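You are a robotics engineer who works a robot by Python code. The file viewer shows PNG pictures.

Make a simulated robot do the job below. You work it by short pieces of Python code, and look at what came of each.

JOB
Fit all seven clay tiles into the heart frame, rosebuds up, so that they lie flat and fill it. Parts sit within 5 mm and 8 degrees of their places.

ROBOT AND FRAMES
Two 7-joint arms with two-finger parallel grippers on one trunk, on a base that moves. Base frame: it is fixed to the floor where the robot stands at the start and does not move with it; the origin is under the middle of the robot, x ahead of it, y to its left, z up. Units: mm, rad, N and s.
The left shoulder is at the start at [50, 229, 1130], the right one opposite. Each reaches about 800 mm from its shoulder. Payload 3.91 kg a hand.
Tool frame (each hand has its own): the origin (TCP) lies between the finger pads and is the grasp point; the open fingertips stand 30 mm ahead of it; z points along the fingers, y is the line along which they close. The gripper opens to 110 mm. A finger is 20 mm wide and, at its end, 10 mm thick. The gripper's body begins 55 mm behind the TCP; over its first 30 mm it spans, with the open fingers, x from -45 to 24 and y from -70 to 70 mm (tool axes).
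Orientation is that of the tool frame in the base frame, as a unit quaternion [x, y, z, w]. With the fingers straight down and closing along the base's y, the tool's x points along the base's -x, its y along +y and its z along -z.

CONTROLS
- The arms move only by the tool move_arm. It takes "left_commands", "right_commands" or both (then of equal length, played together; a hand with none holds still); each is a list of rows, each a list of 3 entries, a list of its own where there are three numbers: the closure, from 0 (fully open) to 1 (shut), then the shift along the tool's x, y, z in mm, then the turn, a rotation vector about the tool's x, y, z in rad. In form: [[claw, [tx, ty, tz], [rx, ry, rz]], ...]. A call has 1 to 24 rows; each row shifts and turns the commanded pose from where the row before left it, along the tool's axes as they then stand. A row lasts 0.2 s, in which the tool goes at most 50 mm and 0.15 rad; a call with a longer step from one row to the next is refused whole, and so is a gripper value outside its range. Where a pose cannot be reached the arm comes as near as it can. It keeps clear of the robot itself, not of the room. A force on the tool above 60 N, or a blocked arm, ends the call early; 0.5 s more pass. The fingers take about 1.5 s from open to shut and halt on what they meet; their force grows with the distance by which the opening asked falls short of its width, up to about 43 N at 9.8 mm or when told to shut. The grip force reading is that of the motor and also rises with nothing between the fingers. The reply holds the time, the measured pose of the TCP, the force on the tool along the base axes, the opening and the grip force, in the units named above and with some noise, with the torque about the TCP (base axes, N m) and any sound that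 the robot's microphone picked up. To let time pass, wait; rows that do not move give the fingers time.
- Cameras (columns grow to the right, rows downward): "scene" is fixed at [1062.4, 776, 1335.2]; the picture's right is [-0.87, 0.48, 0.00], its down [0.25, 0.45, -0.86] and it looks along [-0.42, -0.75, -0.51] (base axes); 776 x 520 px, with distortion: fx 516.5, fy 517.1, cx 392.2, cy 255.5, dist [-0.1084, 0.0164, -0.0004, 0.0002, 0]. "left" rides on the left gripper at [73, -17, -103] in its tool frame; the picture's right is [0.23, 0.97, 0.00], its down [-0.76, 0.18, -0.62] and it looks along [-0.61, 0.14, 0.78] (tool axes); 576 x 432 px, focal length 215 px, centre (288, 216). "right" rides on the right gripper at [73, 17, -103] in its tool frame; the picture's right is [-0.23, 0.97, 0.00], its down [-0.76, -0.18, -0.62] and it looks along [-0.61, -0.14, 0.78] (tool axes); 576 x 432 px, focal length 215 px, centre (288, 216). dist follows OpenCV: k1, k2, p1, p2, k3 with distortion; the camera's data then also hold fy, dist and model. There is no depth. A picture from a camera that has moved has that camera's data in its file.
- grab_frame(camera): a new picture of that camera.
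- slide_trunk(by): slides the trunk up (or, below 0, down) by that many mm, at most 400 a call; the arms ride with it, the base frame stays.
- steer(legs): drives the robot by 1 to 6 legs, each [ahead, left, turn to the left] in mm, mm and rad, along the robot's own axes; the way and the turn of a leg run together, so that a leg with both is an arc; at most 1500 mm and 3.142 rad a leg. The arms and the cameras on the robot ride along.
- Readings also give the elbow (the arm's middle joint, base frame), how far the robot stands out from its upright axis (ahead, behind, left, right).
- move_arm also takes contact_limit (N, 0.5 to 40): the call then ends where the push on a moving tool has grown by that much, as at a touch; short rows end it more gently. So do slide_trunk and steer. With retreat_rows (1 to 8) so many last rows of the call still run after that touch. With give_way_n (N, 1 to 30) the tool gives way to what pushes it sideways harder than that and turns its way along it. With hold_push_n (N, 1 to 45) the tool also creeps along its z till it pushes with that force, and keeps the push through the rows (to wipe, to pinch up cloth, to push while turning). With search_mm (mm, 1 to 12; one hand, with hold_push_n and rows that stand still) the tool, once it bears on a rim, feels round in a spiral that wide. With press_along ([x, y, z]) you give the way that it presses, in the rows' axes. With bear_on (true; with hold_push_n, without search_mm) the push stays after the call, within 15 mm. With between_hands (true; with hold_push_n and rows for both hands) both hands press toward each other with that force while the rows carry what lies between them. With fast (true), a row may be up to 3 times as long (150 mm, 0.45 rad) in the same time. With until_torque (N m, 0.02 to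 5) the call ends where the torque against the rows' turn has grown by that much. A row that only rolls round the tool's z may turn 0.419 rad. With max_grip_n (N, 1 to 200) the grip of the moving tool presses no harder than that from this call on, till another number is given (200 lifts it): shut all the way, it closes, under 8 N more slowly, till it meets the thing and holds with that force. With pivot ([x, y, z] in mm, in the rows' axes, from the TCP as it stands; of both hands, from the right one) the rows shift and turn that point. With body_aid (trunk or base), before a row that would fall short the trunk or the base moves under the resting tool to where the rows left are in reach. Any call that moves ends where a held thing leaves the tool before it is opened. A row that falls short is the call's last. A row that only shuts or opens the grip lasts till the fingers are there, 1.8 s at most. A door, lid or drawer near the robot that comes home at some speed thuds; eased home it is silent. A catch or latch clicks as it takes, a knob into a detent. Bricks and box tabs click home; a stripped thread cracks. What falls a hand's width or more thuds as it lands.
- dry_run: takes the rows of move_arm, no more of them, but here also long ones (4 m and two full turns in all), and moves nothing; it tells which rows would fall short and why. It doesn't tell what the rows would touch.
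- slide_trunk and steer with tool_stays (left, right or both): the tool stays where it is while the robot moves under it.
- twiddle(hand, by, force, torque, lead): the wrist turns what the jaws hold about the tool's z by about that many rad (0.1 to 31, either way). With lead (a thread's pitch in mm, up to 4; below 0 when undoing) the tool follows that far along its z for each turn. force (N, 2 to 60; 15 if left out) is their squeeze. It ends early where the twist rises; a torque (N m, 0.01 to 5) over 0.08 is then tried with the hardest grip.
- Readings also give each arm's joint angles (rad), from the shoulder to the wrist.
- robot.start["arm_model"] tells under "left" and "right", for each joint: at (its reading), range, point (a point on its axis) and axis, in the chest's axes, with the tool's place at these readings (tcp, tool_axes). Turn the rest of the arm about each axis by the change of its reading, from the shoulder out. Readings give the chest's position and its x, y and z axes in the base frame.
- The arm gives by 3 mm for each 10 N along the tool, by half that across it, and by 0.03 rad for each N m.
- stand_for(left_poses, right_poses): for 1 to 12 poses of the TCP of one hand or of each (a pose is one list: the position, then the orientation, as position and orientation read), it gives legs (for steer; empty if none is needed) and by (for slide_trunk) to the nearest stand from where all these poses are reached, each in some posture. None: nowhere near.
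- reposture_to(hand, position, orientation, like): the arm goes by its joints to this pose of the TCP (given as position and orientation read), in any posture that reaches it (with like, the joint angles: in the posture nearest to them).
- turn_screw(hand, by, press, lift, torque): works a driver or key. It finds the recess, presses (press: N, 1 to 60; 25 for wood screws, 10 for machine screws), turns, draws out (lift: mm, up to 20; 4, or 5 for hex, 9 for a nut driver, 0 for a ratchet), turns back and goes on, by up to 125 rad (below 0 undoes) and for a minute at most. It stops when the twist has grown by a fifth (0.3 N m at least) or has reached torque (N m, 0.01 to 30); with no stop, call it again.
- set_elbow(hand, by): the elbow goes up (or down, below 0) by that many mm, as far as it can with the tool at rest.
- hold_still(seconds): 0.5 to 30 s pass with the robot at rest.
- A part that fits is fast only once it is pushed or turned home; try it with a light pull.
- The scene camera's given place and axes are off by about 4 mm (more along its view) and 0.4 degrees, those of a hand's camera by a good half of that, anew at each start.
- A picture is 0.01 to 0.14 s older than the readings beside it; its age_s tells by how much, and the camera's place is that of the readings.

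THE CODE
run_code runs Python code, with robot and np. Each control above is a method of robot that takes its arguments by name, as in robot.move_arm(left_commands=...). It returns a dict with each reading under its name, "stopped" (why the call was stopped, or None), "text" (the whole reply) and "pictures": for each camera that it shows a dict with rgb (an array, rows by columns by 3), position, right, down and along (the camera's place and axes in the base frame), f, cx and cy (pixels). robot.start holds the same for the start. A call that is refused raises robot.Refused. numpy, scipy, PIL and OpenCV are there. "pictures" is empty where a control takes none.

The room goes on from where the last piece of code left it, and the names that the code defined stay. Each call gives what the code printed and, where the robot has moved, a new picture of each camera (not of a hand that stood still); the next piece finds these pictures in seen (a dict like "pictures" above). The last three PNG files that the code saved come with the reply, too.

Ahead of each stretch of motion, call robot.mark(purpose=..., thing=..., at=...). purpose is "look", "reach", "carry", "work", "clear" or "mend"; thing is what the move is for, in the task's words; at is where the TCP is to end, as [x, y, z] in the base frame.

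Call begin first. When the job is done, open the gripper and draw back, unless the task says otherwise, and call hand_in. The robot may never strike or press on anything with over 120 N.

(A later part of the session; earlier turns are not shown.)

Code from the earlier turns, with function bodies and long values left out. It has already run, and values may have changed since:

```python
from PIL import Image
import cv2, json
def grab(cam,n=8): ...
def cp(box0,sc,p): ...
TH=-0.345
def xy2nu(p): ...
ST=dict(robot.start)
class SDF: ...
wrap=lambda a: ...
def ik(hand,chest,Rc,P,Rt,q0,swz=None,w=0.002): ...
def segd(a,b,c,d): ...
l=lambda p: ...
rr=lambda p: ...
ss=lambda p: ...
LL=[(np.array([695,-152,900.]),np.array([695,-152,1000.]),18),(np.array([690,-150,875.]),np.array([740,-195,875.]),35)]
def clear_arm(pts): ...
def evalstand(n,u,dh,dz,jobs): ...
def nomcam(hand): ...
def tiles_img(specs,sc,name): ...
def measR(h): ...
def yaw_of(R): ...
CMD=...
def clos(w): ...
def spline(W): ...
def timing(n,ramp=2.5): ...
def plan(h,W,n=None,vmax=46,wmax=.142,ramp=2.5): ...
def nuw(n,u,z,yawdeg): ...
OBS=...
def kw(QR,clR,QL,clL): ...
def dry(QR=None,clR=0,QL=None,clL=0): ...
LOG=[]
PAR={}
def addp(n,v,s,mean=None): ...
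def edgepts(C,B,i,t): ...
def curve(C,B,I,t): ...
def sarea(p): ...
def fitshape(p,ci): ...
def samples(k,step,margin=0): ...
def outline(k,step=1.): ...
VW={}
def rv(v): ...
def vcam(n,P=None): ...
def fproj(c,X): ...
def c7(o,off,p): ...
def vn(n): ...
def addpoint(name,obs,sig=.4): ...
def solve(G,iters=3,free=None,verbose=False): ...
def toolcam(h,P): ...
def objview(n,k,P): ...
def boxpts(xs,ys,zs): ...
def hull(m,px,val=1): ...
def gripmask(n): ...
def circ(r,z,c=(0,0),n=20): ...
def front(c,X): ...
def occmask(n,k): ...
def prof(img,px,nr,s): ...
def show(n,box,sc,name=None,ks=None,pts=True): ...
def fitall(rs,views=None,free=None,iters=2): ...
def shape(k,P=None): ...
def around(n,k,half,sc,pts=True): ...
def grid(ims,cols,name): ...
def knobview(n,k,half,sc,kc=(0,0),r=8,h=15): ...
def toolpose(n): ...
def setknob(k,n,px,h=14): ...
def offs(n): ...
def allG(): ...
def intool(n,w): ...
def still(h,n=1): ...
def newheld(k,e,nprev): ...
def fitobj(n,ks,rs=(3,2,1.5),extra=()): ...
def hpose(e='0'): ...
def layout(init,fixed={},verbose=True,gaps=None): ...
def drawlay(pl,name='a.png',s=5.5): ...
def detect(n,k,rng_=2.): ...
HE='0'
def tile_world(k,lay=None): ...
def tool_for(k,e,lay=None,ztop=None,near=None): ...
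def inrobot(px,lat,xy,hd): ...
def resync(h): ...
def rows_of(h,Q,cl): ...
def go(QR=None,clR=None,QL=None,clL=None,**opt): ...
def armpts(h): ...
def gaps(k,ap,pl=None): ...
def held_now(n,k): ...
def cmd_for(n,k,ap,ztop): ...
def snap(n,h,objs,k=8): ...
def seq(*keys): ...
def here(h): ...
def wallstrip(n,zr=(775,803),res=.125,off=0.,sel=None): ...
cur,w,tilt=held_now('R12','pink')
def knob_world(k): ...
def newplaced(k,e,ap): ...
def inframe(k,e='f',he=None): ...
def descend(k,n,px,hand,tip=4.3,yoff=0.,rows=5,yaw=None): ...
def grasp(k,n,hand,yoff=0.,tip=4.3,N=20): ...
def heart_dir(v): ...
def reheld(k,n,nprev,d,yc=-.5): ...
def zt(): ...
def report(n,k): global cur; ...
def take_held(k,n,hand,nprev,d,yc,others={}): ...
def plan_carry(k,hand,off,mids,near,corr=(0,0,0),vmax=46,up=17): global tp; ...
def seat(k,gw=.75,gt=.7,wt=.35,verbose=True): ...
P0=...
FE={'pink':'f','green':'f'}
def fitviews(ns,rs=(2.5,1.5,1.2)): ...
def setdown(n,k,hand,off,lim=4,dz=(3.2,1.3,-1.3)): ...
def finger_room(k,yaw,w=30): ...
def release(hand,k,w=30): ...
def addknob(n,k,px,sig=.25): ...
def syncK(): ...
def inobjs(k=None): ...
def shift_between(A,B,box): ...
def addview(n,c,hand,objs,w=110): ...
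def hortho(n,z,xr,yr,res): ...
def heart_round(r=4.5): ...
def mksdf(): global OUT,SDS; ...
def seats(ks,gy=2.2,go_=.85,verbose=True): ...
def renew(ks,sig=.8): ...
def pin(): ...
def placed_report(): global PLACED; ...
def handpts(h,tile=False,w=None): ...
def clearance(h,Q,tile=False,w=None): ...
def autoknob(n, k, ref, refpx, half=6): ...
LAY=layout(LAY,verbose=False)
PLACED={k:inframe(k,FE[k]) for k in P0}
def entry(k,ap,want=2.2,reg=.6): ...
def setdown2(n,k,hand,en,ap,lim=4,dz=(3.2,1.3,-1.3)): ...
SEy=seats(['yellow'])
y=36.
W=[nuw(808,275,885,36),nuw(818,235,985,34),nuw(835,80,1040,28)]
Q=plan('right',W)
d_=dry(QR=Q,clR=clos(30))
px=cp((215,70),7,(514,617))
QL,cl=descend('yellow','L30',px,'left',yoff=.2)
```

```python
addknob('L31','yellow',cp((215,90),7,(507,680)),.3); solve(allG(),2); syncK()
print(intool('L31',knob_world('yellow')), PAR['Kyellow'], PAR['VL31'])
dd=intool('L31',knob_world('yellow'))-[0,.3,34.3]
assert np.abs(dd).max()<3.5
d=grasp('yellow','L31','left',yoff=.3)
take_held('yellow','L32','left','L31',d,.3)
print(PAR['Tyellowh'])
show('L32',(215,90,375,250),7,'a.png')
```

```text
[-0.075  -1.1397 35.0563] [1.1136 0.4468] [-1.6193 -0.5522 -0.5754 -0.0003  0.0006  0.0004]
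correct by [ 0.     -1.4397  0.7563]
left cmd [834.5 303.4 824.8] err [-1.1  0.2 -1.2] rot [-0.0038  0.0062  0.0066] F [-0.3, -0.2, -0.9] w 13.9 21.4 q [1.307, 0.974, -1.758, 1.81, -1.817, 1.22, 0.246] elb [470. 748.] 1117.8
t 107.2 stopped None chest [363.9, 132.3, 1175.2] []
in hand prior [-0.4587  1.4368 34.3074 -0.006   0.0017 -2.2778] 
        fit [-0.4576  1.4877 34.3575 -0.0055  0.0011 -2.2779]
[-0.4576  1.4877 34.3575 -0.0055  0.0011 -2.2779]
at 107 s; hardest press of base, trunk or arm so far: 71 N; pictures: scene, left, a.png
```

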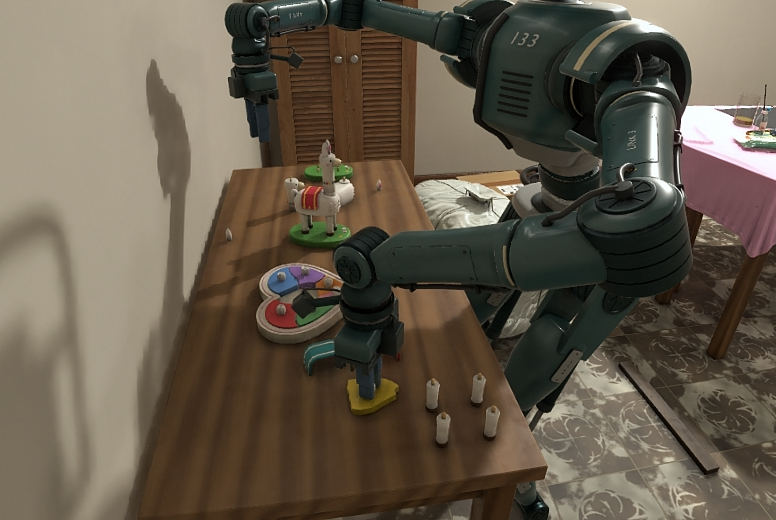

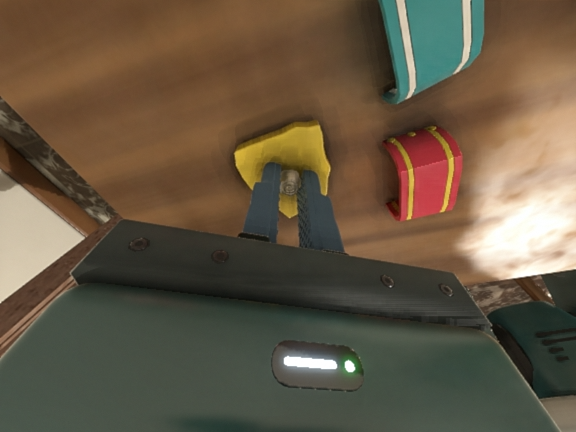

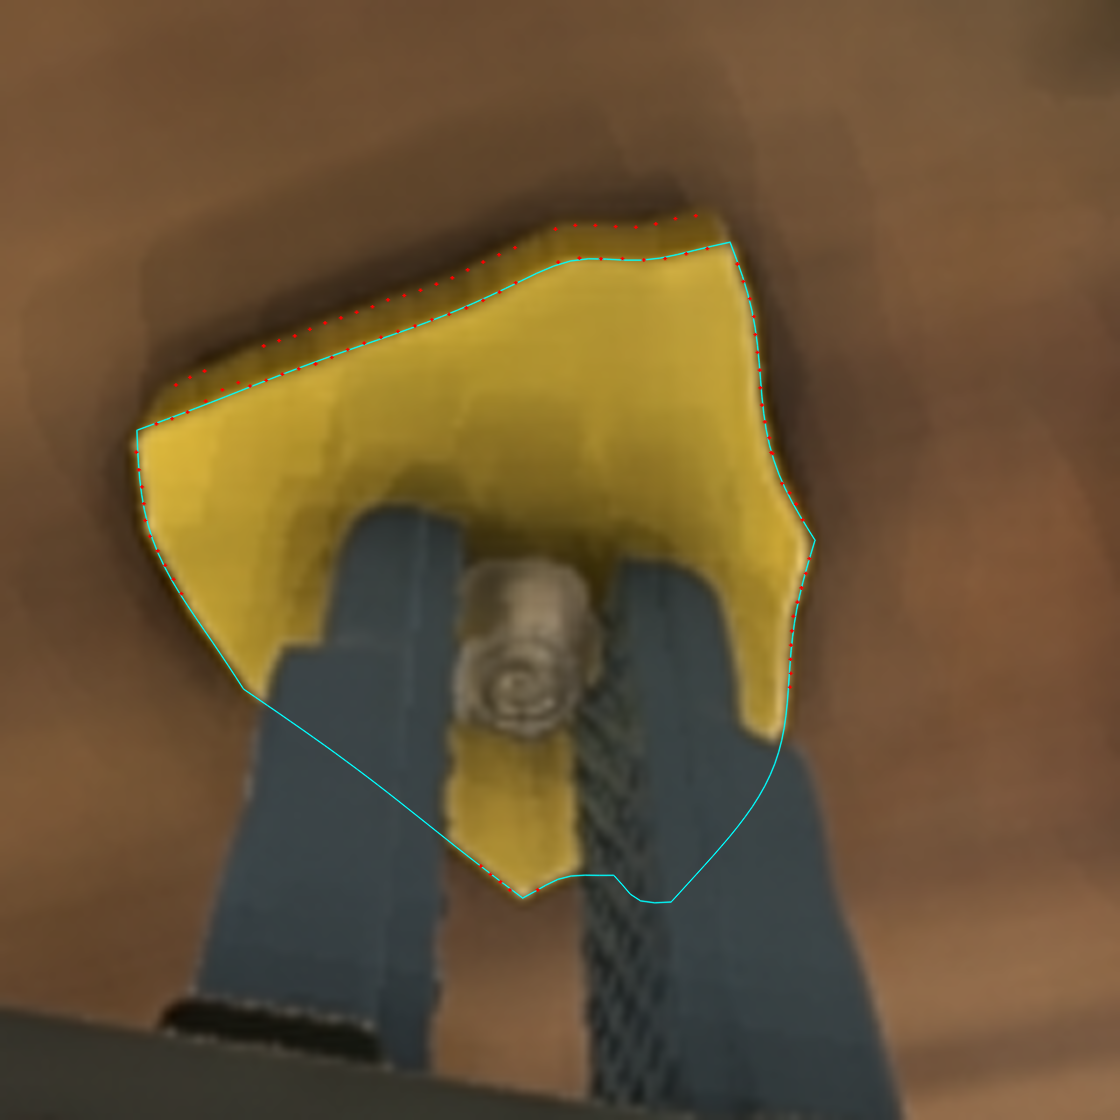

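```python
SE=seats(['yellow']); ap=SE['yellow']
tp=tool_for('yellow','h',lay=ap,ztop=zt(),near=CMD['left']['yaw']-3.07); print(tp,xy2nu(tp),np.degrees(tp[3]-TH), tp[3]-CMD['left']['yaw'])
hov=tp+[0,0,28,0]-np.r_[-.7,.3,0,0]
p0=here('left'); n0,u0=xy2nu(p0); n1,u1=xy2nu(hov)
W=[p0,nuw(n0,u0,865,0),nuw(700,525,900,0),nuw(750,410,905,0),nuw(n1-2,u1+6,hov[2]+22,0),hov]
W=np.array(W); W[:,3]=0
P=spline([list(w) for w in W]); s=np.r_[0,np.cumsum(np.linalg.norm(np.diff(P[:,:3],axis=0),axis=1))]
N=24; tt=timing(N,2.0)*s[-1]
QL=np.array([np.interp(tt,s,P[:,i]) for i in range(4)]).T
ty=np.r_[0,timing(N-1,1.6)]; QL[:,3]=p0[3]+ty*(hov[3]-p0[3])
print(np.abs(np.diff(np.r_[p0[3],QL[:,3]])).max())
for q in QL: print(xy2nu(q).round(1),q[2].round(1),np.degrees(q[3]-TH).round(1))
print(clearance('left',QL,True)); d_=dry(QL=QL,clL=1.)
print(finger_room('yellow',hov[3]))
for c,r_ in LOG:
    if 'left_joint angles' in r_: print(r_['t'],xy2nu(c['left']['p']).round(),np.degrees(c['left']['yaw']-TH).round(),r_['left_joint angles'],end='\n') if abs(xy2nu(c['left']['p'])[1]-330)<70 and r_['t']<73 else None
print([j['range'] for j in robot.start['arm_model']['left']['joints']] if 'joints' in robot.start['arm_model']['left'] else robot.start['arm_model']['left'])
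```

```text
yellow 0.8 [-0.71 -0.54]
   gaps: | wall 1.7/1.8/2.0 | pink 1.5/1.6/1.8 | green 0.7/1.1/1.3 | red 2.2/2.7/3.4 | orange 1.5/1.9/2.1 | purple 1.1/1.6/1.8 | blue 0.9/1.4/2.0
[839.8916  43.9597 835.325   -0.7812] [775.5344 325.4179] -24.990950265687736 -3.054168243329897
0.13961911969508112
[682.8 567.6] 830.3 150.0
[683.4 566.1] 842.8 146.0
[685.1 562. ] 855.9 138.0
[687.9 555.1] 867.7 130.0
[691.7 545.8] 877.2 122.0
[696.3 534.9] 884.4 114.0
[701.3 523. ] 889.8 106.0
[706.5 510.8] 893.8 98.0
[711.8 498.3] 896.8 90.0
[717.2 485.6] 898.9 82.0
[722.5 472.8] 900.3 74.0
[727.9 460. ] 901.1 66.0
[733.1 447.1] 901.3 58.0
[738.3 434.2] 901.1 50.0
[743.3 421.3] 900.3 42.0
[748.2 408.3] 899.1 34.0
[752.9 395.3] 897.5 26.0
[757.5 382.3] 895.3 18.0
[761.9 369.5] 892.4 10.0
[766.1 356.8] 888.6 2.0
[770.1 344.5] 883.4 -6.0
[773.7 333.4] 875.8 -14.0
[775.8 326.8] 867.2 -22.0
[776.3 325.4] 863.3 -25.0
{'neck': 158, 'nose': 170, 'body': 152, 'head2': 319, 'body2': 307, 'wall': 140}
every row is in reach
{'red': 26, 'green': 24, 'pink': 45, 'blue': 32, 'purple': 28, 'orange': 21}
58.7 [808. 380.] 139.0 [1.323, 0.288, -1.63, 1.25, -1.758, 1.377, 0.143]
60.9 [808. 380.] 139.0 [1.297, 0.274, -1.641, 1.213, -1.772, 1.347, 0.126]
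61.7 [808. 380.] 139.0 [1.295, 0.276, -1.642, 1.216, -1.775, 1.344, 0.127]
69.7 [729. 305.] 89.0 [1.361, 0.227, -1.751, 1.52, -1.77, 1.333, -0.389]
72.2 [725. 308.] 88.0 [1.333, 0.23, -1.77, 1.522, -1.798, 1.307, -0.387]
72.7 [725. 308.] 88.0 [1.333, 0.23, -1.77, 1.522, -1.798, 1.307, -0.387]
{'at': [1.93924, 0.65694, -1.41337, 1.83853, -1.17513, 1.84865, -1.87902], 'range': [[-1.15192, 2.96706], [-0.40143, 2.56563], [-2.56563, 2.56563], [0.03491, 2.51327], [-2.86234, 2.86234], [-2.00713, 2.00713], [-3.00197, 3.00197]], 'point': [[50.0, 164.6, 0.0], [50.0, 229.0, 0.0], [118.7, 285.8, 26.5], [289.1, 402.7, 95.7], [334.2, 322.4, 129.5], [393.9, 135.6, 185.6], [393.9, 135.6, 130.6]], 'axis': [[0.0, -1.0, 0.0], [-0.3601, 0.0, 0.9329], [-0.7387, -0.6107, -0.2851], [0.4449, -0.1241, -0.8869], [-0.2928, 0.9158, -0.275], [0.9524, 0.3047, 0.0006], [-0.0008, 0.0006, 1.0]], 'slides': [False, False, False, False, False, False, False], 'tcp': [394.0, 135.5, -4.4], 'tool_axes': [[-1.0, -0.0013, -0.0008], [-0.0013, 1.0, -0.0006], [0.0008, -0.0006, -1.0]]}
at 107 s; hardest press of base, trunk or arm so far: 71 N; pictures: scene
```

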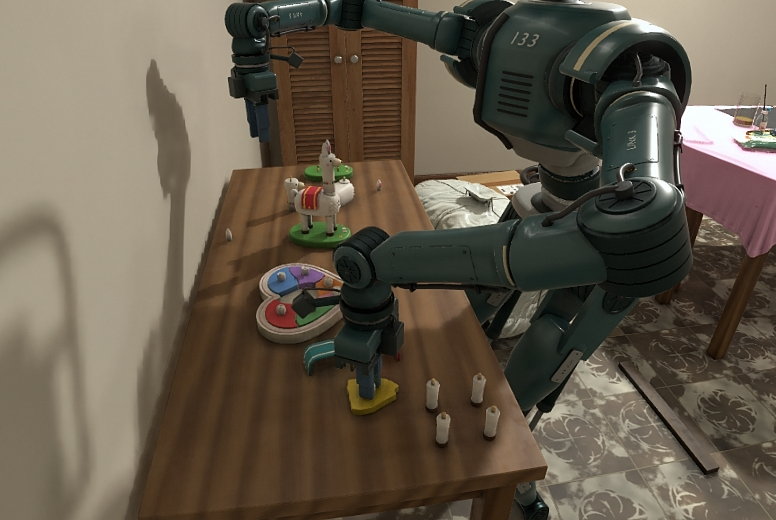

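```python
robot.mark(purpose='carry',thing='yellow clay tile',at=[float(v) for v in tp[:3]])
r=go(QL=QL,clL=1.)
snap('L33','left',{'yellow':'h','heart':HE,**FE}); fitviews(['L33'],(5,3.5,2.5,1.5,1.2)); report('L33','yellow')
show('L33',(150,30,430,260),4,'a.png')
```

```text
left cmd [840.6  43.7 863.3] err [-0.9 -0.1 -0. ] rot [-0.0008 -0.0018  0.0042] F [0.0, -0.8, -0.5] w 13.9 21.2 q [1.415, 0.213, -1.754, 1.36, -1.677, 1.328, -2.531] elb [612. 570.] 1126.8
t 112.6 stopped None chest [364.4, 133.7, 1176.6] []
now 0.18 [-0.26  0.44] over floor 26.79 tilt [-0.0031  0.0028  0.    ] inhand [-0.3357  1.5246 34.4948 -0.0055  0.0016 -2.2773] V [ 1.0339 -1.4004 -0.7353  0.0017  0.0007  0.0005]
   gaps: | wall 1.8/2.3/2.7 | pink 1.1/1.2/1.3 | green 0.1/0.5/0.8 | red 1.6/2.3/3.2 | orange 1.2/1.6/1.9 | purple 1.7/2.1/2.3 | blue 1.5/2.1/2.7
at 113 s; hardest press of base, trunk or arm so far: 71 N; pictures: scene, left, a.png
```

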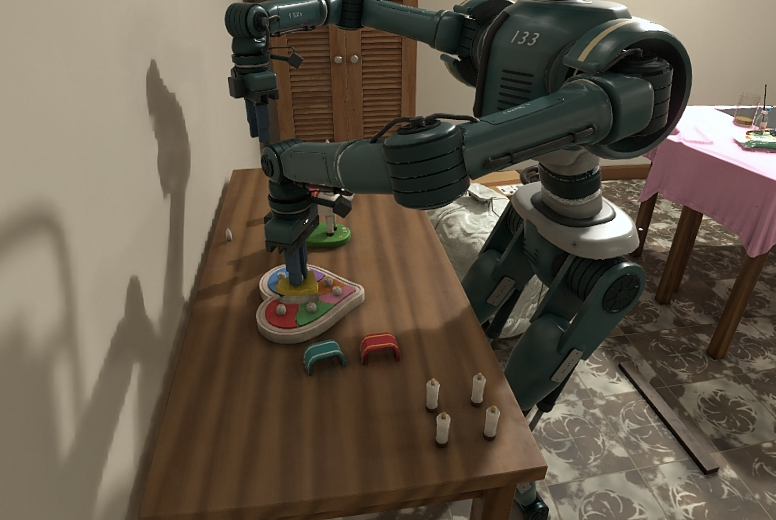

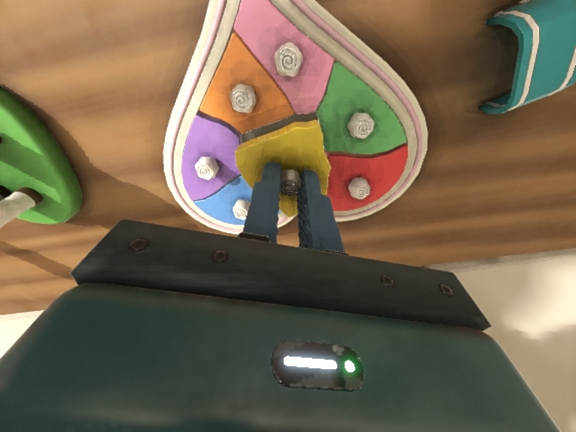

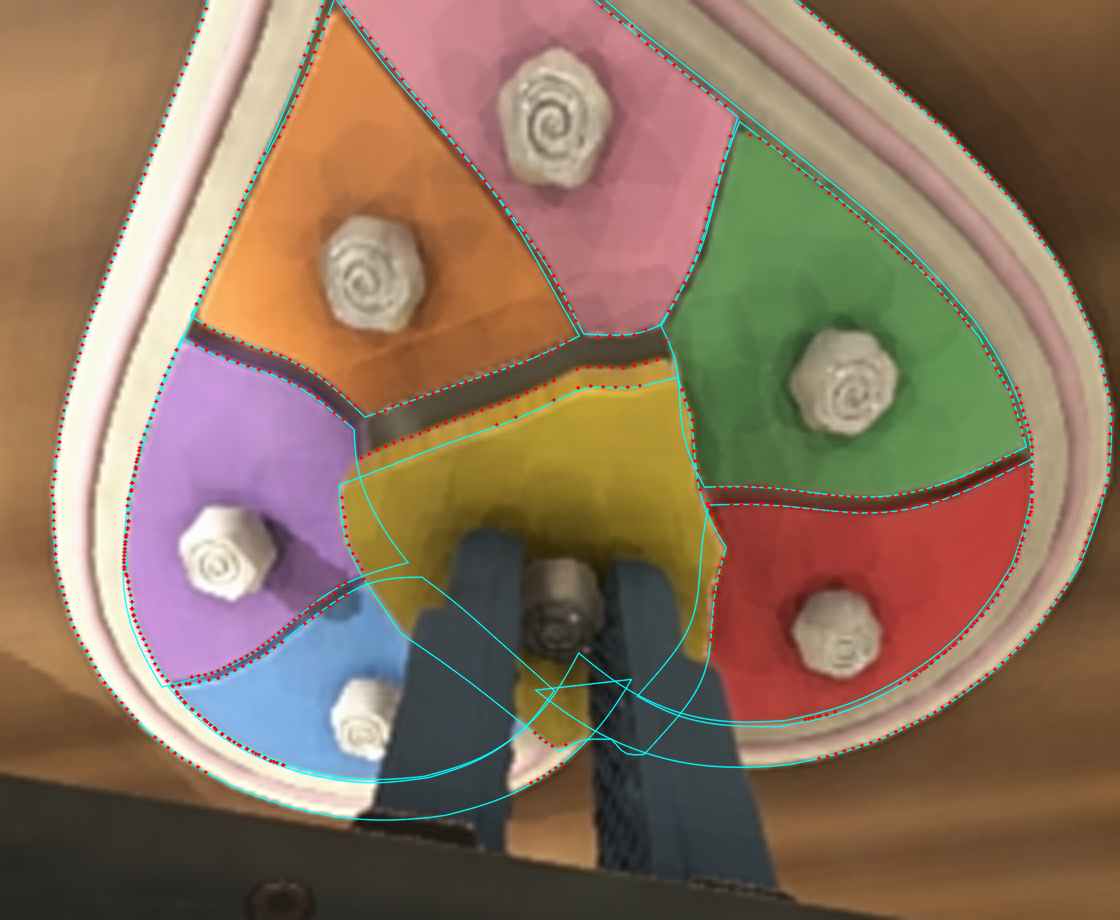

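```python
placed_report(); SE=seats(['yellow']); ap=entry('yellow',SE['yellow'],want=1.8,reg=.2)
report('L33','yellow')
q=cmd_for('L33','yellow',ap,zt()+12.8); print(q-here('left'))
QL=plan('left',[q],n=3)
r=go(QL=QL,clL=1.)
snap('L34','left',{'yellow':'h','heart':HE,**FE}); fitviews(['L34'],(3.5,2.5,1.5,1.2)); placed_report(); report('L34','yellow')
show('L34',(190,70,390,250),6,'a.png')
```

```text
pink -0.26 [-1.05  0.03]   gaps: | wall 0.1/0.9/1.3 | green 0.1/0.3/0.4 | orange -0.3/0.2/0.8
green 0.2 [-1.65 -0.85]   gaps: | wall 1.0/1.1/1.6 | pink -0.0/0.1/0.2 | red 3.1/3.3/3.5
red 0.9 [0.63 0.68]   gaps: | wall 0.6/0.8/1.2 | green 3.2/3.4/3.7
orange -1.27 [-1.88  1.01]   gaps: | wall 0.1/0.7/1.5 | pink -0.2/0.4/1.0 | purple 3.7/4.3/4.7
purple 0.61 [ 0.24 -1.14]   gaps: | wall -0.3/0.1/0.3 | orange 3.5/4.2/4.7 | blue 0.5/1.9/2.3
blue -0.07 [0.19 0.08]   gaps: | wall 1.0/1.4/1.7 | purple 0.3/1.3/2.2
yellow 0.73 [-0.65 -0.62]
   gaps: | wall 1.7/1.8/2.0 | pink 1.4/1.6/1.8 | green 0.7/1.1/1.3 | red 2.1/2.6/3.4 | orange 1.4/1.9/2.1 | purple 1.2/1.6/1.7 | blue 0.9/1.3/1.9
entry -0.42 [-0.23 -0.19]
   gaps: | wall 1.5/1.9/2.4 | pink 1.4/1.5/1.6 | green 0.9/1.1/1.3 | red 2.4/3.0/3.8 | orange 1.3/1.5/1.7 | purple 1.2/1.5/1.7 | blue 0.9/1.3/1.7
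now 0.67 [-0.09  0.71] over floor 26.79 tilt [-0.0031  0.0028  0.    ] inhand [-0.3357  1.5246 34.4948 -0.0055  0.0016 -2.2773] V [ 1.0339 -1.4004 -0.7353  0.0017  0.0007  0.0005]
   gaps: | wall 1.8/2.3/2.7 | pink 1.0/1.2/1.3 | green 0.1/0.6/0.8 | red 1.6/2.3/3.1 | orange 1.2/1.6/1.9 | purple 1.8/2.0/2.2 | blue 1.4/2.0/2.6
[ -0.1714  -0.681  -13.9915  -0.0117]
left cmd [840.4  43.  849.3] err [ 1.3  2.5 -1.3] rot [ 0.0018 -0.0008  0.007 ] F [0.2, -0.3, 0.7] w 13.9 21.2 q [1.391, 0.202, -1.766, 1.333, -1.693, 1.306, -2.548] elb [610. 563.] 1116.4
t 113.6 stopped None chest [364.4, 133.7, 1176.6] []
pink -0.24 [-1.09  0.04]   gaps: | wall 0.1/0.8/1.2 | green 0.2/0.4/0.5 | orange -0.3/0.2/0.8
green 0.16 [-1.67 -0.81]   gaps: | wall 1.0/1.1/1.6 | pink -0.1/0.1/0.2 | red 3.0/3.2/3.5
red 0.9 [0.62 0.68]   gaps: | wall 0.7/0.9/1.3 | green 3.1/3.4/3.7
orange -1.26 [-1.89  1.01]   gaps: | wall 0.1/0.7/1.4 | pink -0.2/0.4/1.0 | purple 3.7/4.3/4.6
purple 0.53 [ 0.24 -1.14]   gaps: | wall -0.3/0.2/0.6 | orange 3.5/4.1/4.6 | blue 0.5/1.9/2.3
blue -0.15 [0.18 0.1 ]   gaps: | wall 1.1/1.5/1.8 | purple 0.3/1.3/2.2
now 0.12 [0.43 0.42] over floor 12.23 tilt [-0.003   0.0035  0.    ] inhand [-0.3025  1.5158 34.5656 -0.0056  0.0008 -2.2785] V [ 0.5519 -0.719   0.1251  0.0007  0.0002  0.0001]
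   gaps: | wall 1.6/1.7/1.9 | pink 1.8/1.9/2.0 | green 0.6/0.8/1.0 | red 1.9/2.4/3.2 | orange 1.7/2.0/2.2 | purple 1.5/1.9/2.1 | blue 1.0/1.4/2.0
at 114 s; hardest press of base, trunk or arm so far: 71 N; pictures: scene, left, a.png
```

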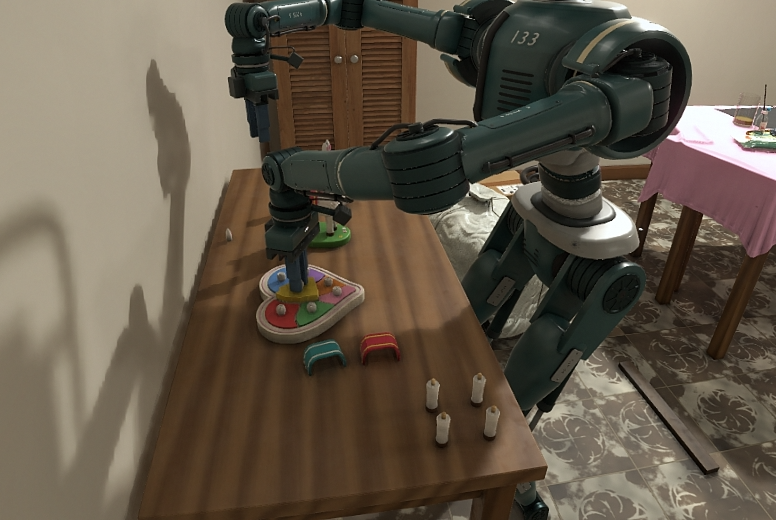

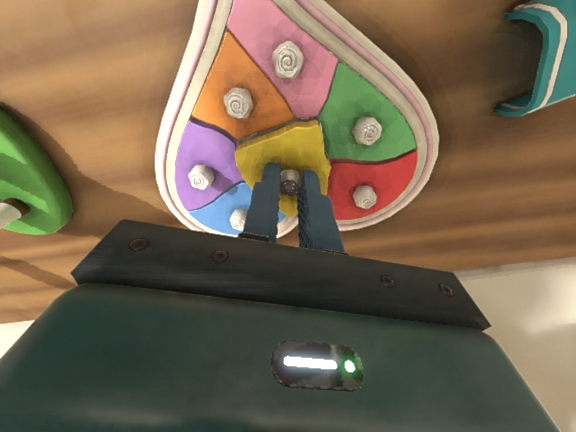

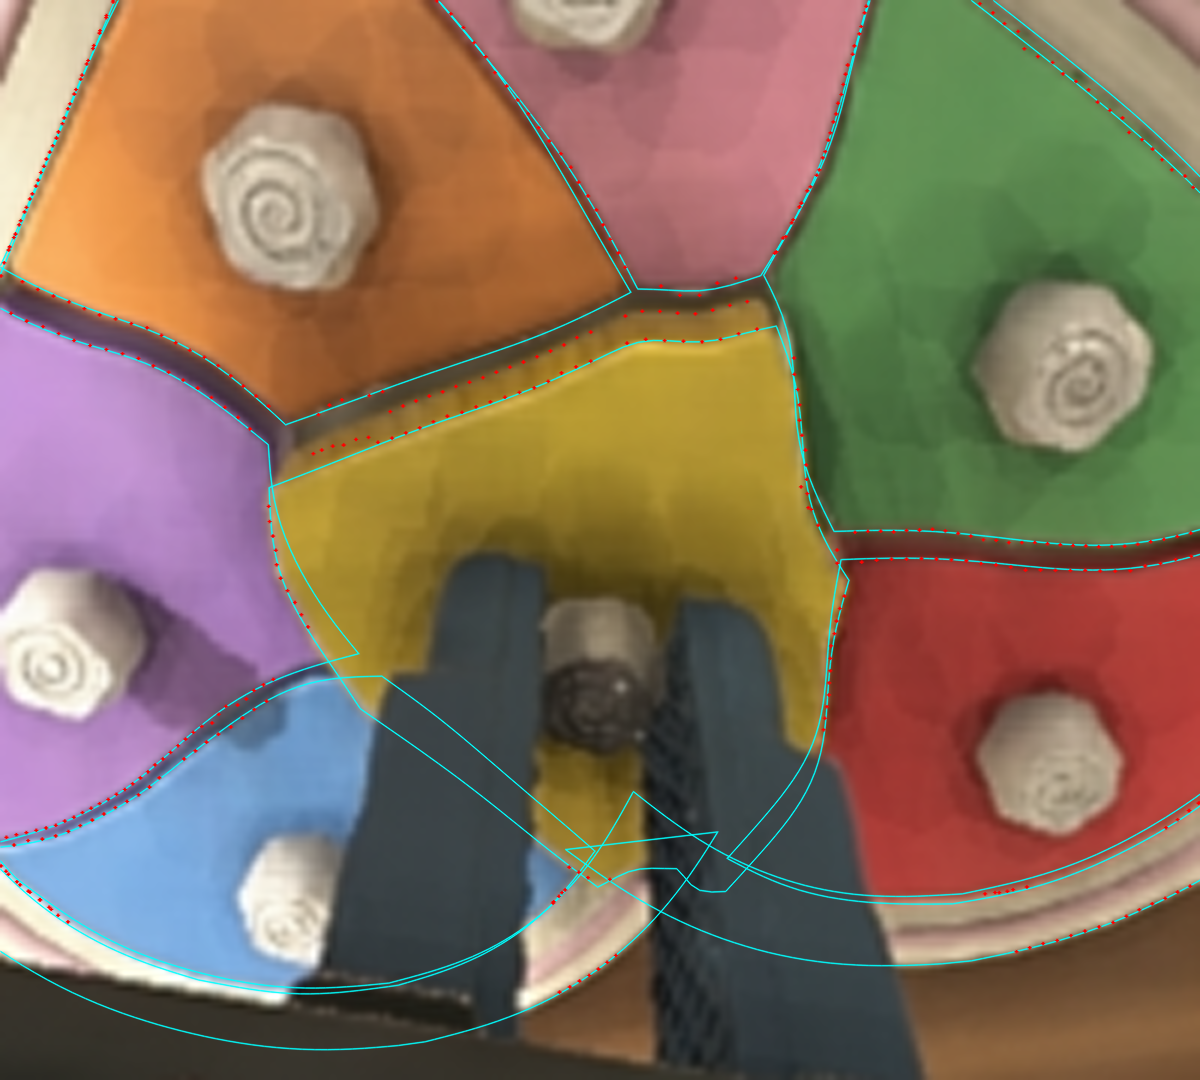

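```python
q0=cmd_for('L34','yellow',ap,zt()+11.3); qa=cmd_for('L34','yellow',ap,zt()+8); qb=cmd_for('L34','yellow',ap,zt()+2); qc=cmd_for('L34','yellow',ap,zt()-1.3)
print(q0-here('left'))
QL=seq(here('left'),(q0,1),(qa,3),(qb,3),(qc,3))
r=go(QL=QL,clL=1.,contact_limit=4); CMD['left']['tilt']=np.zeros(3)
snap('L35','left',{'yellow':'h','heart':HE,**FE}); fitviews(['L35'],(3.5,2.5,1.5,1.2)); report('L35','yellow')
show('L35',(190,70,390,250),6,'a.png')
```

```text
[-0.5479 -0.242  -0.9253 -0.0021]
left cmd [839.9  42.7 835.8] err [ 1.2 -0.   0.3] rot [ 0.0011 -0.0026  0.0109] F [-0.5, -0.4, 3.3] w 13.9 20.8 q [1.37, 0.192, -1.777, 1.312, -1.707, 1.286, -2.552] elb [612. 561.] 1114.6
t 115.9 stopped None chest [364.2, 133.7, 1176.7] []
now 0.12 [ 0.54 -0.63] over floor -0.09 tilt [-0.0028  0.0017  0.    ] inhand [-0.3001  1.5013 34.6424 -0.0056  0.0022 -2.2792] V [ 0.8507 -1.2957  0.2492  0.0011  0.0006 -0.0003]
   gaps: | wall 0.7/1.4/2.4 | pink 1.9/2.2/2.4 | green 1.6/1.9/2.2 | red 2.8/3.3/3.8 | orange 1.6/2.0/2.2 | purple 0.5/0.9/1.1 | blue 0.1/0.5/1.0
at 116 s; hardest press of base, trunk or arm so far: 71 N; pictures: scene, left, a.png
```

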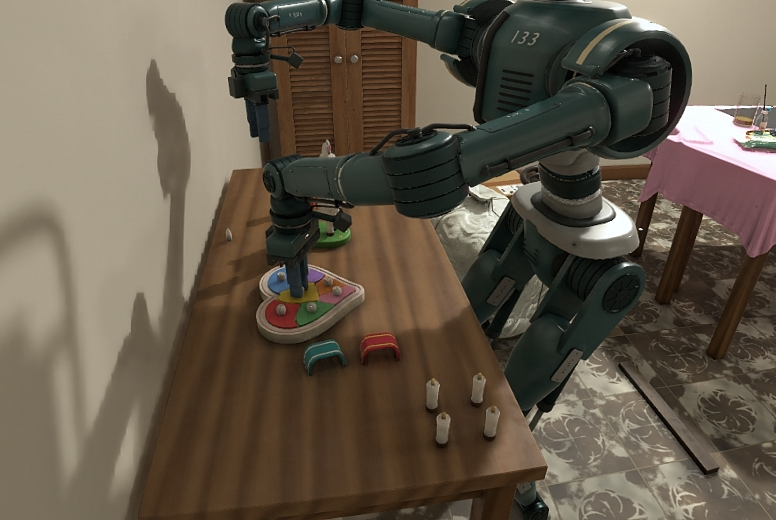

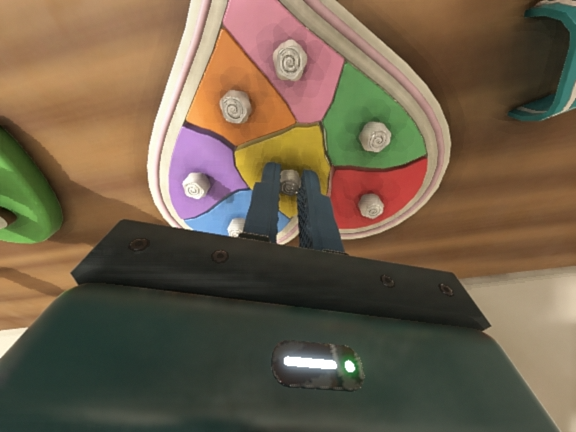

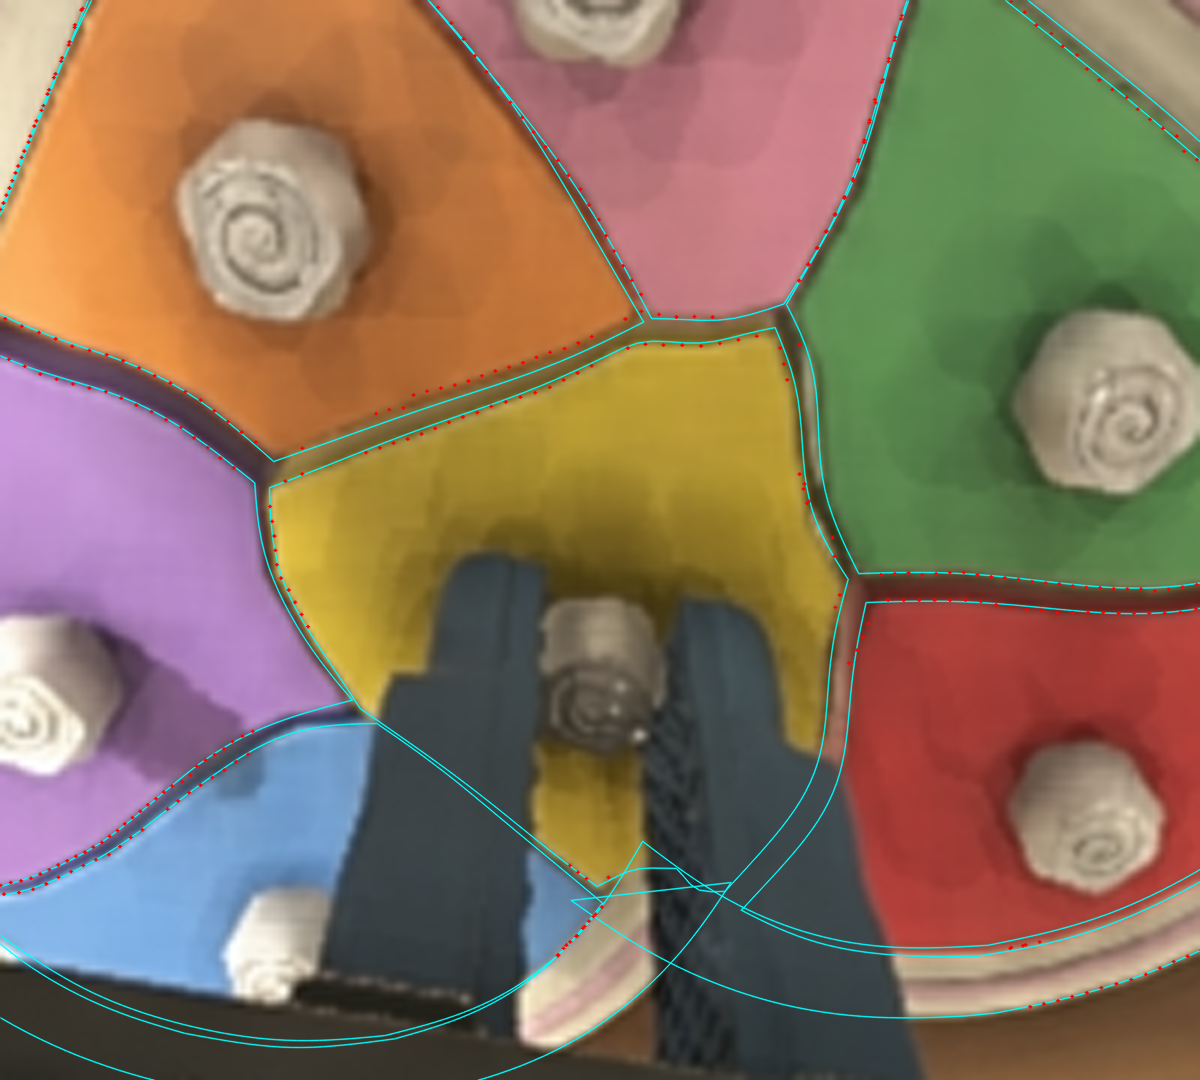

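```python
P0['yellow']=cur; FE['yellow']='f'; newplaced('yellow','f',cur); PLACED['yellow']=cur
n0,u0=xy2nu(CMD['left']['p']); y=np.degrees(CMD['left']['yaw']-TH)
W=[nuw(n0,u0,885,y),nuw(n0-15,u0+30,955,y+3),nuw(720,440,1010,y+12)]
QL=plan('left',W); print(len(QL),clearance('left',QL,w=30))
r=release('left','yellow')
snap('L36','left',{'heart':HE,**FE}); fitviews(['L36'],(2.5,1.5,1.2)); placed_report()
show('L36',(135,0,465,260),3,'a.png',pts=False)
d_=dry(QL=QL,clL=clos(30)); assert 'every row' in d_['text']
robot.mark(purpose='clear',thing='yellow clay tile',at=[float(v) for v in QL[-1][:3]])
r=go(QL=QL,clL=clos(30))
```

```text
7 {'neck': 157, 'nose': 169, 'body': 148, 'head2': 317, 'body2': 303, 'wall': 143}
left cmd [839.9  42.7 835.8] err [-0.5  0.4 -3.3] rot [-0.0011  0.0026  0.0065] F [0.3, -0.5, 0.0] w 30.4 0.2 q [1.368, 0.194, -1.777, 1.311, -1.703, 1.286, -2.557] elb [610. 560.] 1111.1
t 116.5 stopped None chest [364.4, 133.7, 1176.6] []
pink -0.17 [-1.19  0.15]   gaps: | wall -0.0/0.7/1.1 | green 0.4/0.6/0.8 | orange -0.3/0.2/0.8 | yellow 2.5/2.6/2.7
green 0.13 [-1.7  -0.59]   gaps: | wall 0.7/0.9/1.5 | pink -0.2/-0.0/0.2 | red 2.9/3.3/3.6 | yellow 1.0/1.3/1.5
red 0.89 [0.61 0.75]   gaps: | wall 0.7/1.0/1.4 | green 3.0/3.3/3.6 | yellow 1.9/2.5/3.1
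orange -1.13 [-1.87  1.08]   gaps: | wall -0.0/0.6/1.3 | pink -0.2/0.4/1.1 | purple 3.9/4.3/4.6 | yellow 2.2/2.4/2.8
purple 0.56 [ 0.27 -1.08]   gaps: | wall -0.1/0.3/0.7 | orange 3.5/4.0/4.6 | blue 0.6/2.0/2.4 | yellow 0.8/1.3/2.1
blue -0.14 [0.19 0.14]   gaps: | wall 1.1/1.5/1.8 | purple 0.2/1.2/2.1 | yellow 0.4/0.8/1.3
yellow 0.04 [ 0.02 -0.75]   gaps: | wall 0.9/1.0/1.1 | pink 3.0/3.1/3.2 | green 0.2/0.5/0.8 | red 1.0/1.6/2.3 | orange 3.0/3.2/3.2 | blue 1.1/1.2/1.3
every row is in reach
left cmd [ 826.4  170.6 1010. ] err [-0.5  1.3 -1.5] rot [-0.0046  0.0056  0.0078] F [0.4, 0.5, 0.2] w 30.4 0.1 q [1.674, 0.665, -1.632, 1.826, -1.485, 1.548, -2.347] elb [550. 688.] 1204.0
t 118.4 stopped None chest [365.2, 132.4, 1176.9] []
at 118 s; hardest press of base, trunk or arm so far: 71 N; pictures: scene, left, a.png
```

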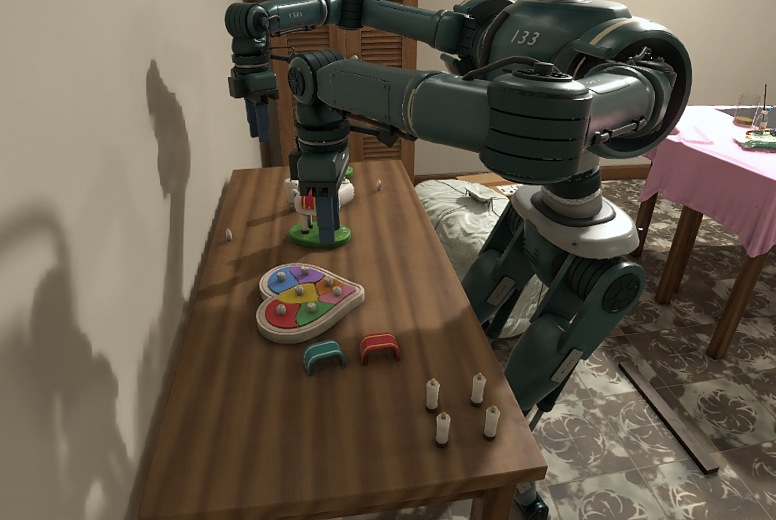

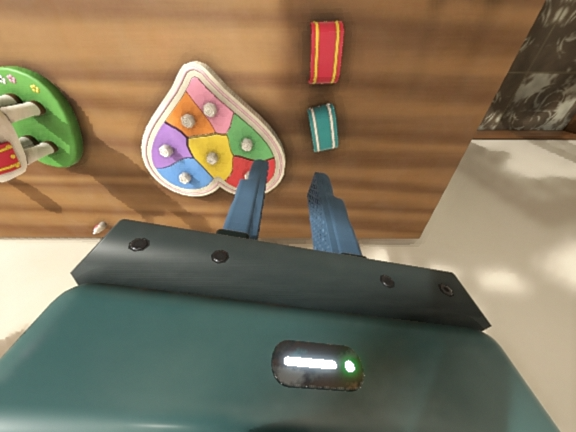

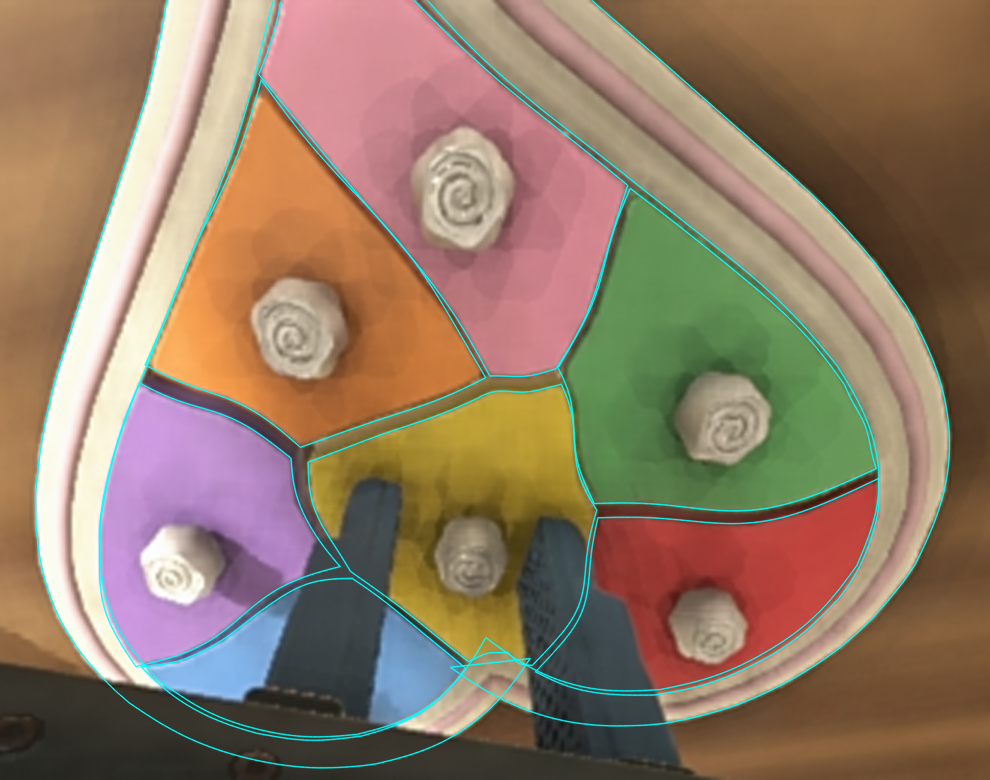

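```python
cs=grab('scene',8); cl_=grab('left',8); cr=grab('right',8)
def cr_(im,box,sc):
    x0,y0,x1,y1=box; return cv2.resize(np.clip(im,0,255).astype(np.uint8)[y0:y1,x0:x1],None,fx=sc,fy=sc,interpolation=cv2.INTER_CUBIC)
Image.fromarray(cr_(cs['rgb'],(245,250,375,350),8)).save('a.png')
Image.fromarray(np.hstack([cr_(cl_['rgb'],(130,45,300,215),4),cr_(cr['rgb'],(365,5,535,175),4)])).save('b.png')
s0=robot.start['pictures']['scene']['rgb']
Image.fromarray(np.hstack([cr_(s0,(190,120,520,470),2),cr_(cs['rgb'],(190,120,520,470),2)])).save('c.png')
addview('L37',cl_,'left',{'heart':HE,**FE},w=ST['left_width']); addview('R43',cr,'right',{'heart':HE,**FE},w=ST['right_width'])
fitviews(['L37','R43'],(2.5,1.5,1.2)); placed_report()
```

```text
pink -0.15 [-1.22  0.17]   gaps: | wall -0.1/0.7/1.1 | green 0.4/0.6/0.8 | orange -0.2/0.2/0.8 | yellow 2.5/2.6/2.7
green 0.12 [-1.71 -0.58]   gaps: | wall 0.8/0.9/1.6 | pink -0.2/-0.1/0.1 | red 2.9/3.3/3.6 | yellow 1.0/1.3/1.5
red 0.89 [0.61 0.72]   gaps: | wall 0.8/1.0/1.4 | green 3.0/3.3/3.6 | yellow 1.9/2.5/3.1
orange -1.13 [-1.87  1.07]   gaps: | wall 0.0/0.6/1.3 | pink -0.1/0.5/1.1 | purple 3.9/4.3/4.6 | yellow 2.2/2.4/2.7
purple 0.55 [ 0.26 -1.09]   gaps: | wall -0.1/0.3/0.7 | orange 3.5/4.0/4.5 | blue 0.6/2.0/2.4 | yellow 0.7/1.3/2.0
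blue -0.2 [0.19 0.11]   gaps: | wall 1.2/1.5/1.8 | purple 0.2/1.2/2.1 | yellow 0.4/0.8/1.4
yellow 0.0 [ 0.01 -0.78]   gaps: | wall 0.9/1.1/1.2 | pink 3.0/3.1/3.2 | green 0.2/0.5/0.8 | red 1.0/1.6/2.4 | orange 3.0/3.1/3.2 | blue 1.3/1.3/1.3
at 118 s; hardest press of base, trunk or arm so far: 71 N; pictures: a.png, b.png, c.png
```

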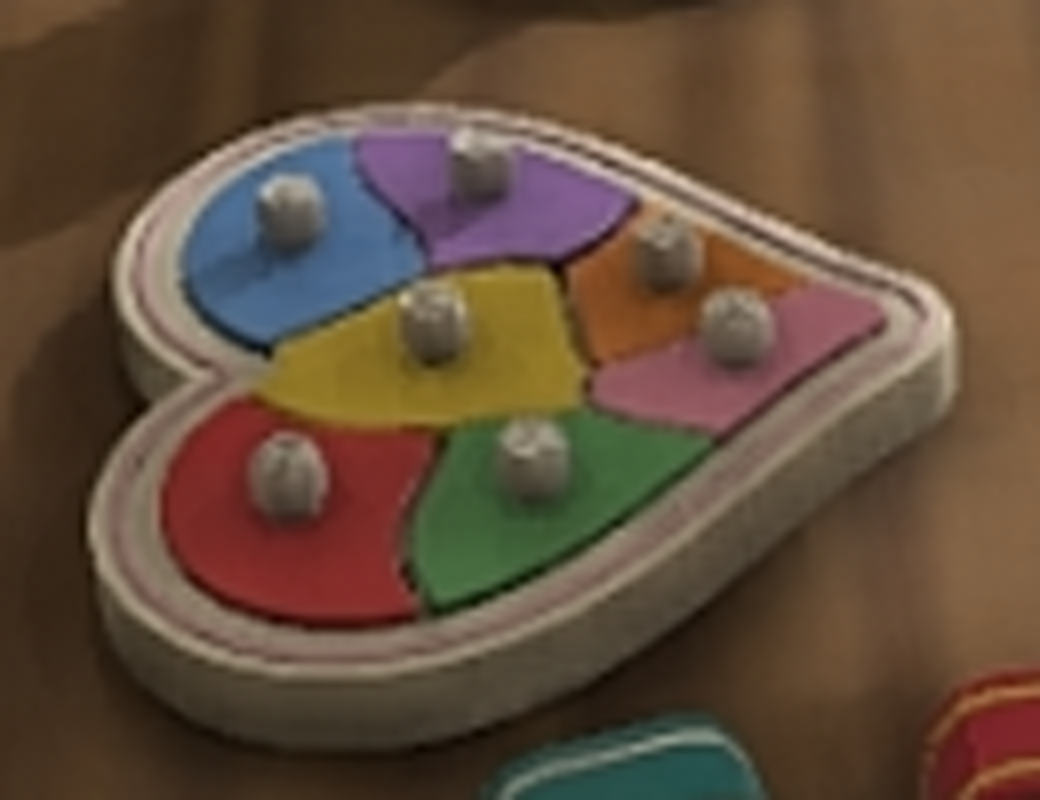

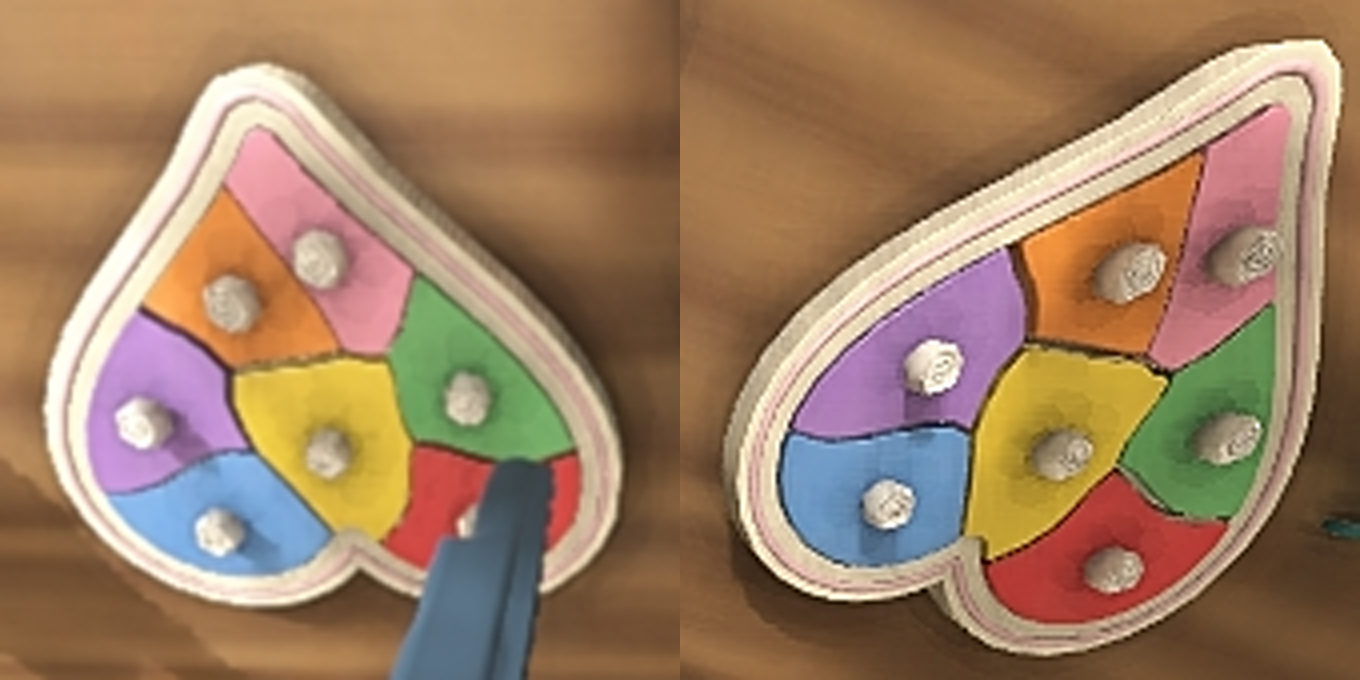

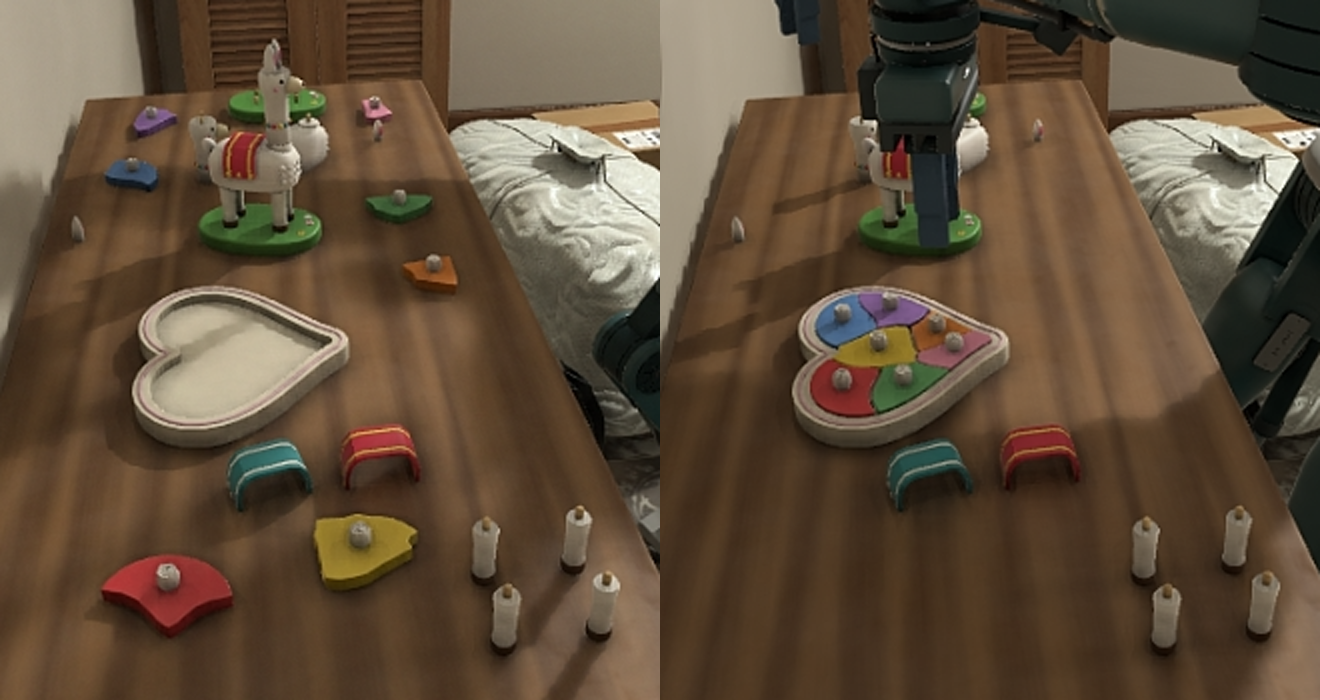

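Request:
hand_in()

```text
Handed in.
```

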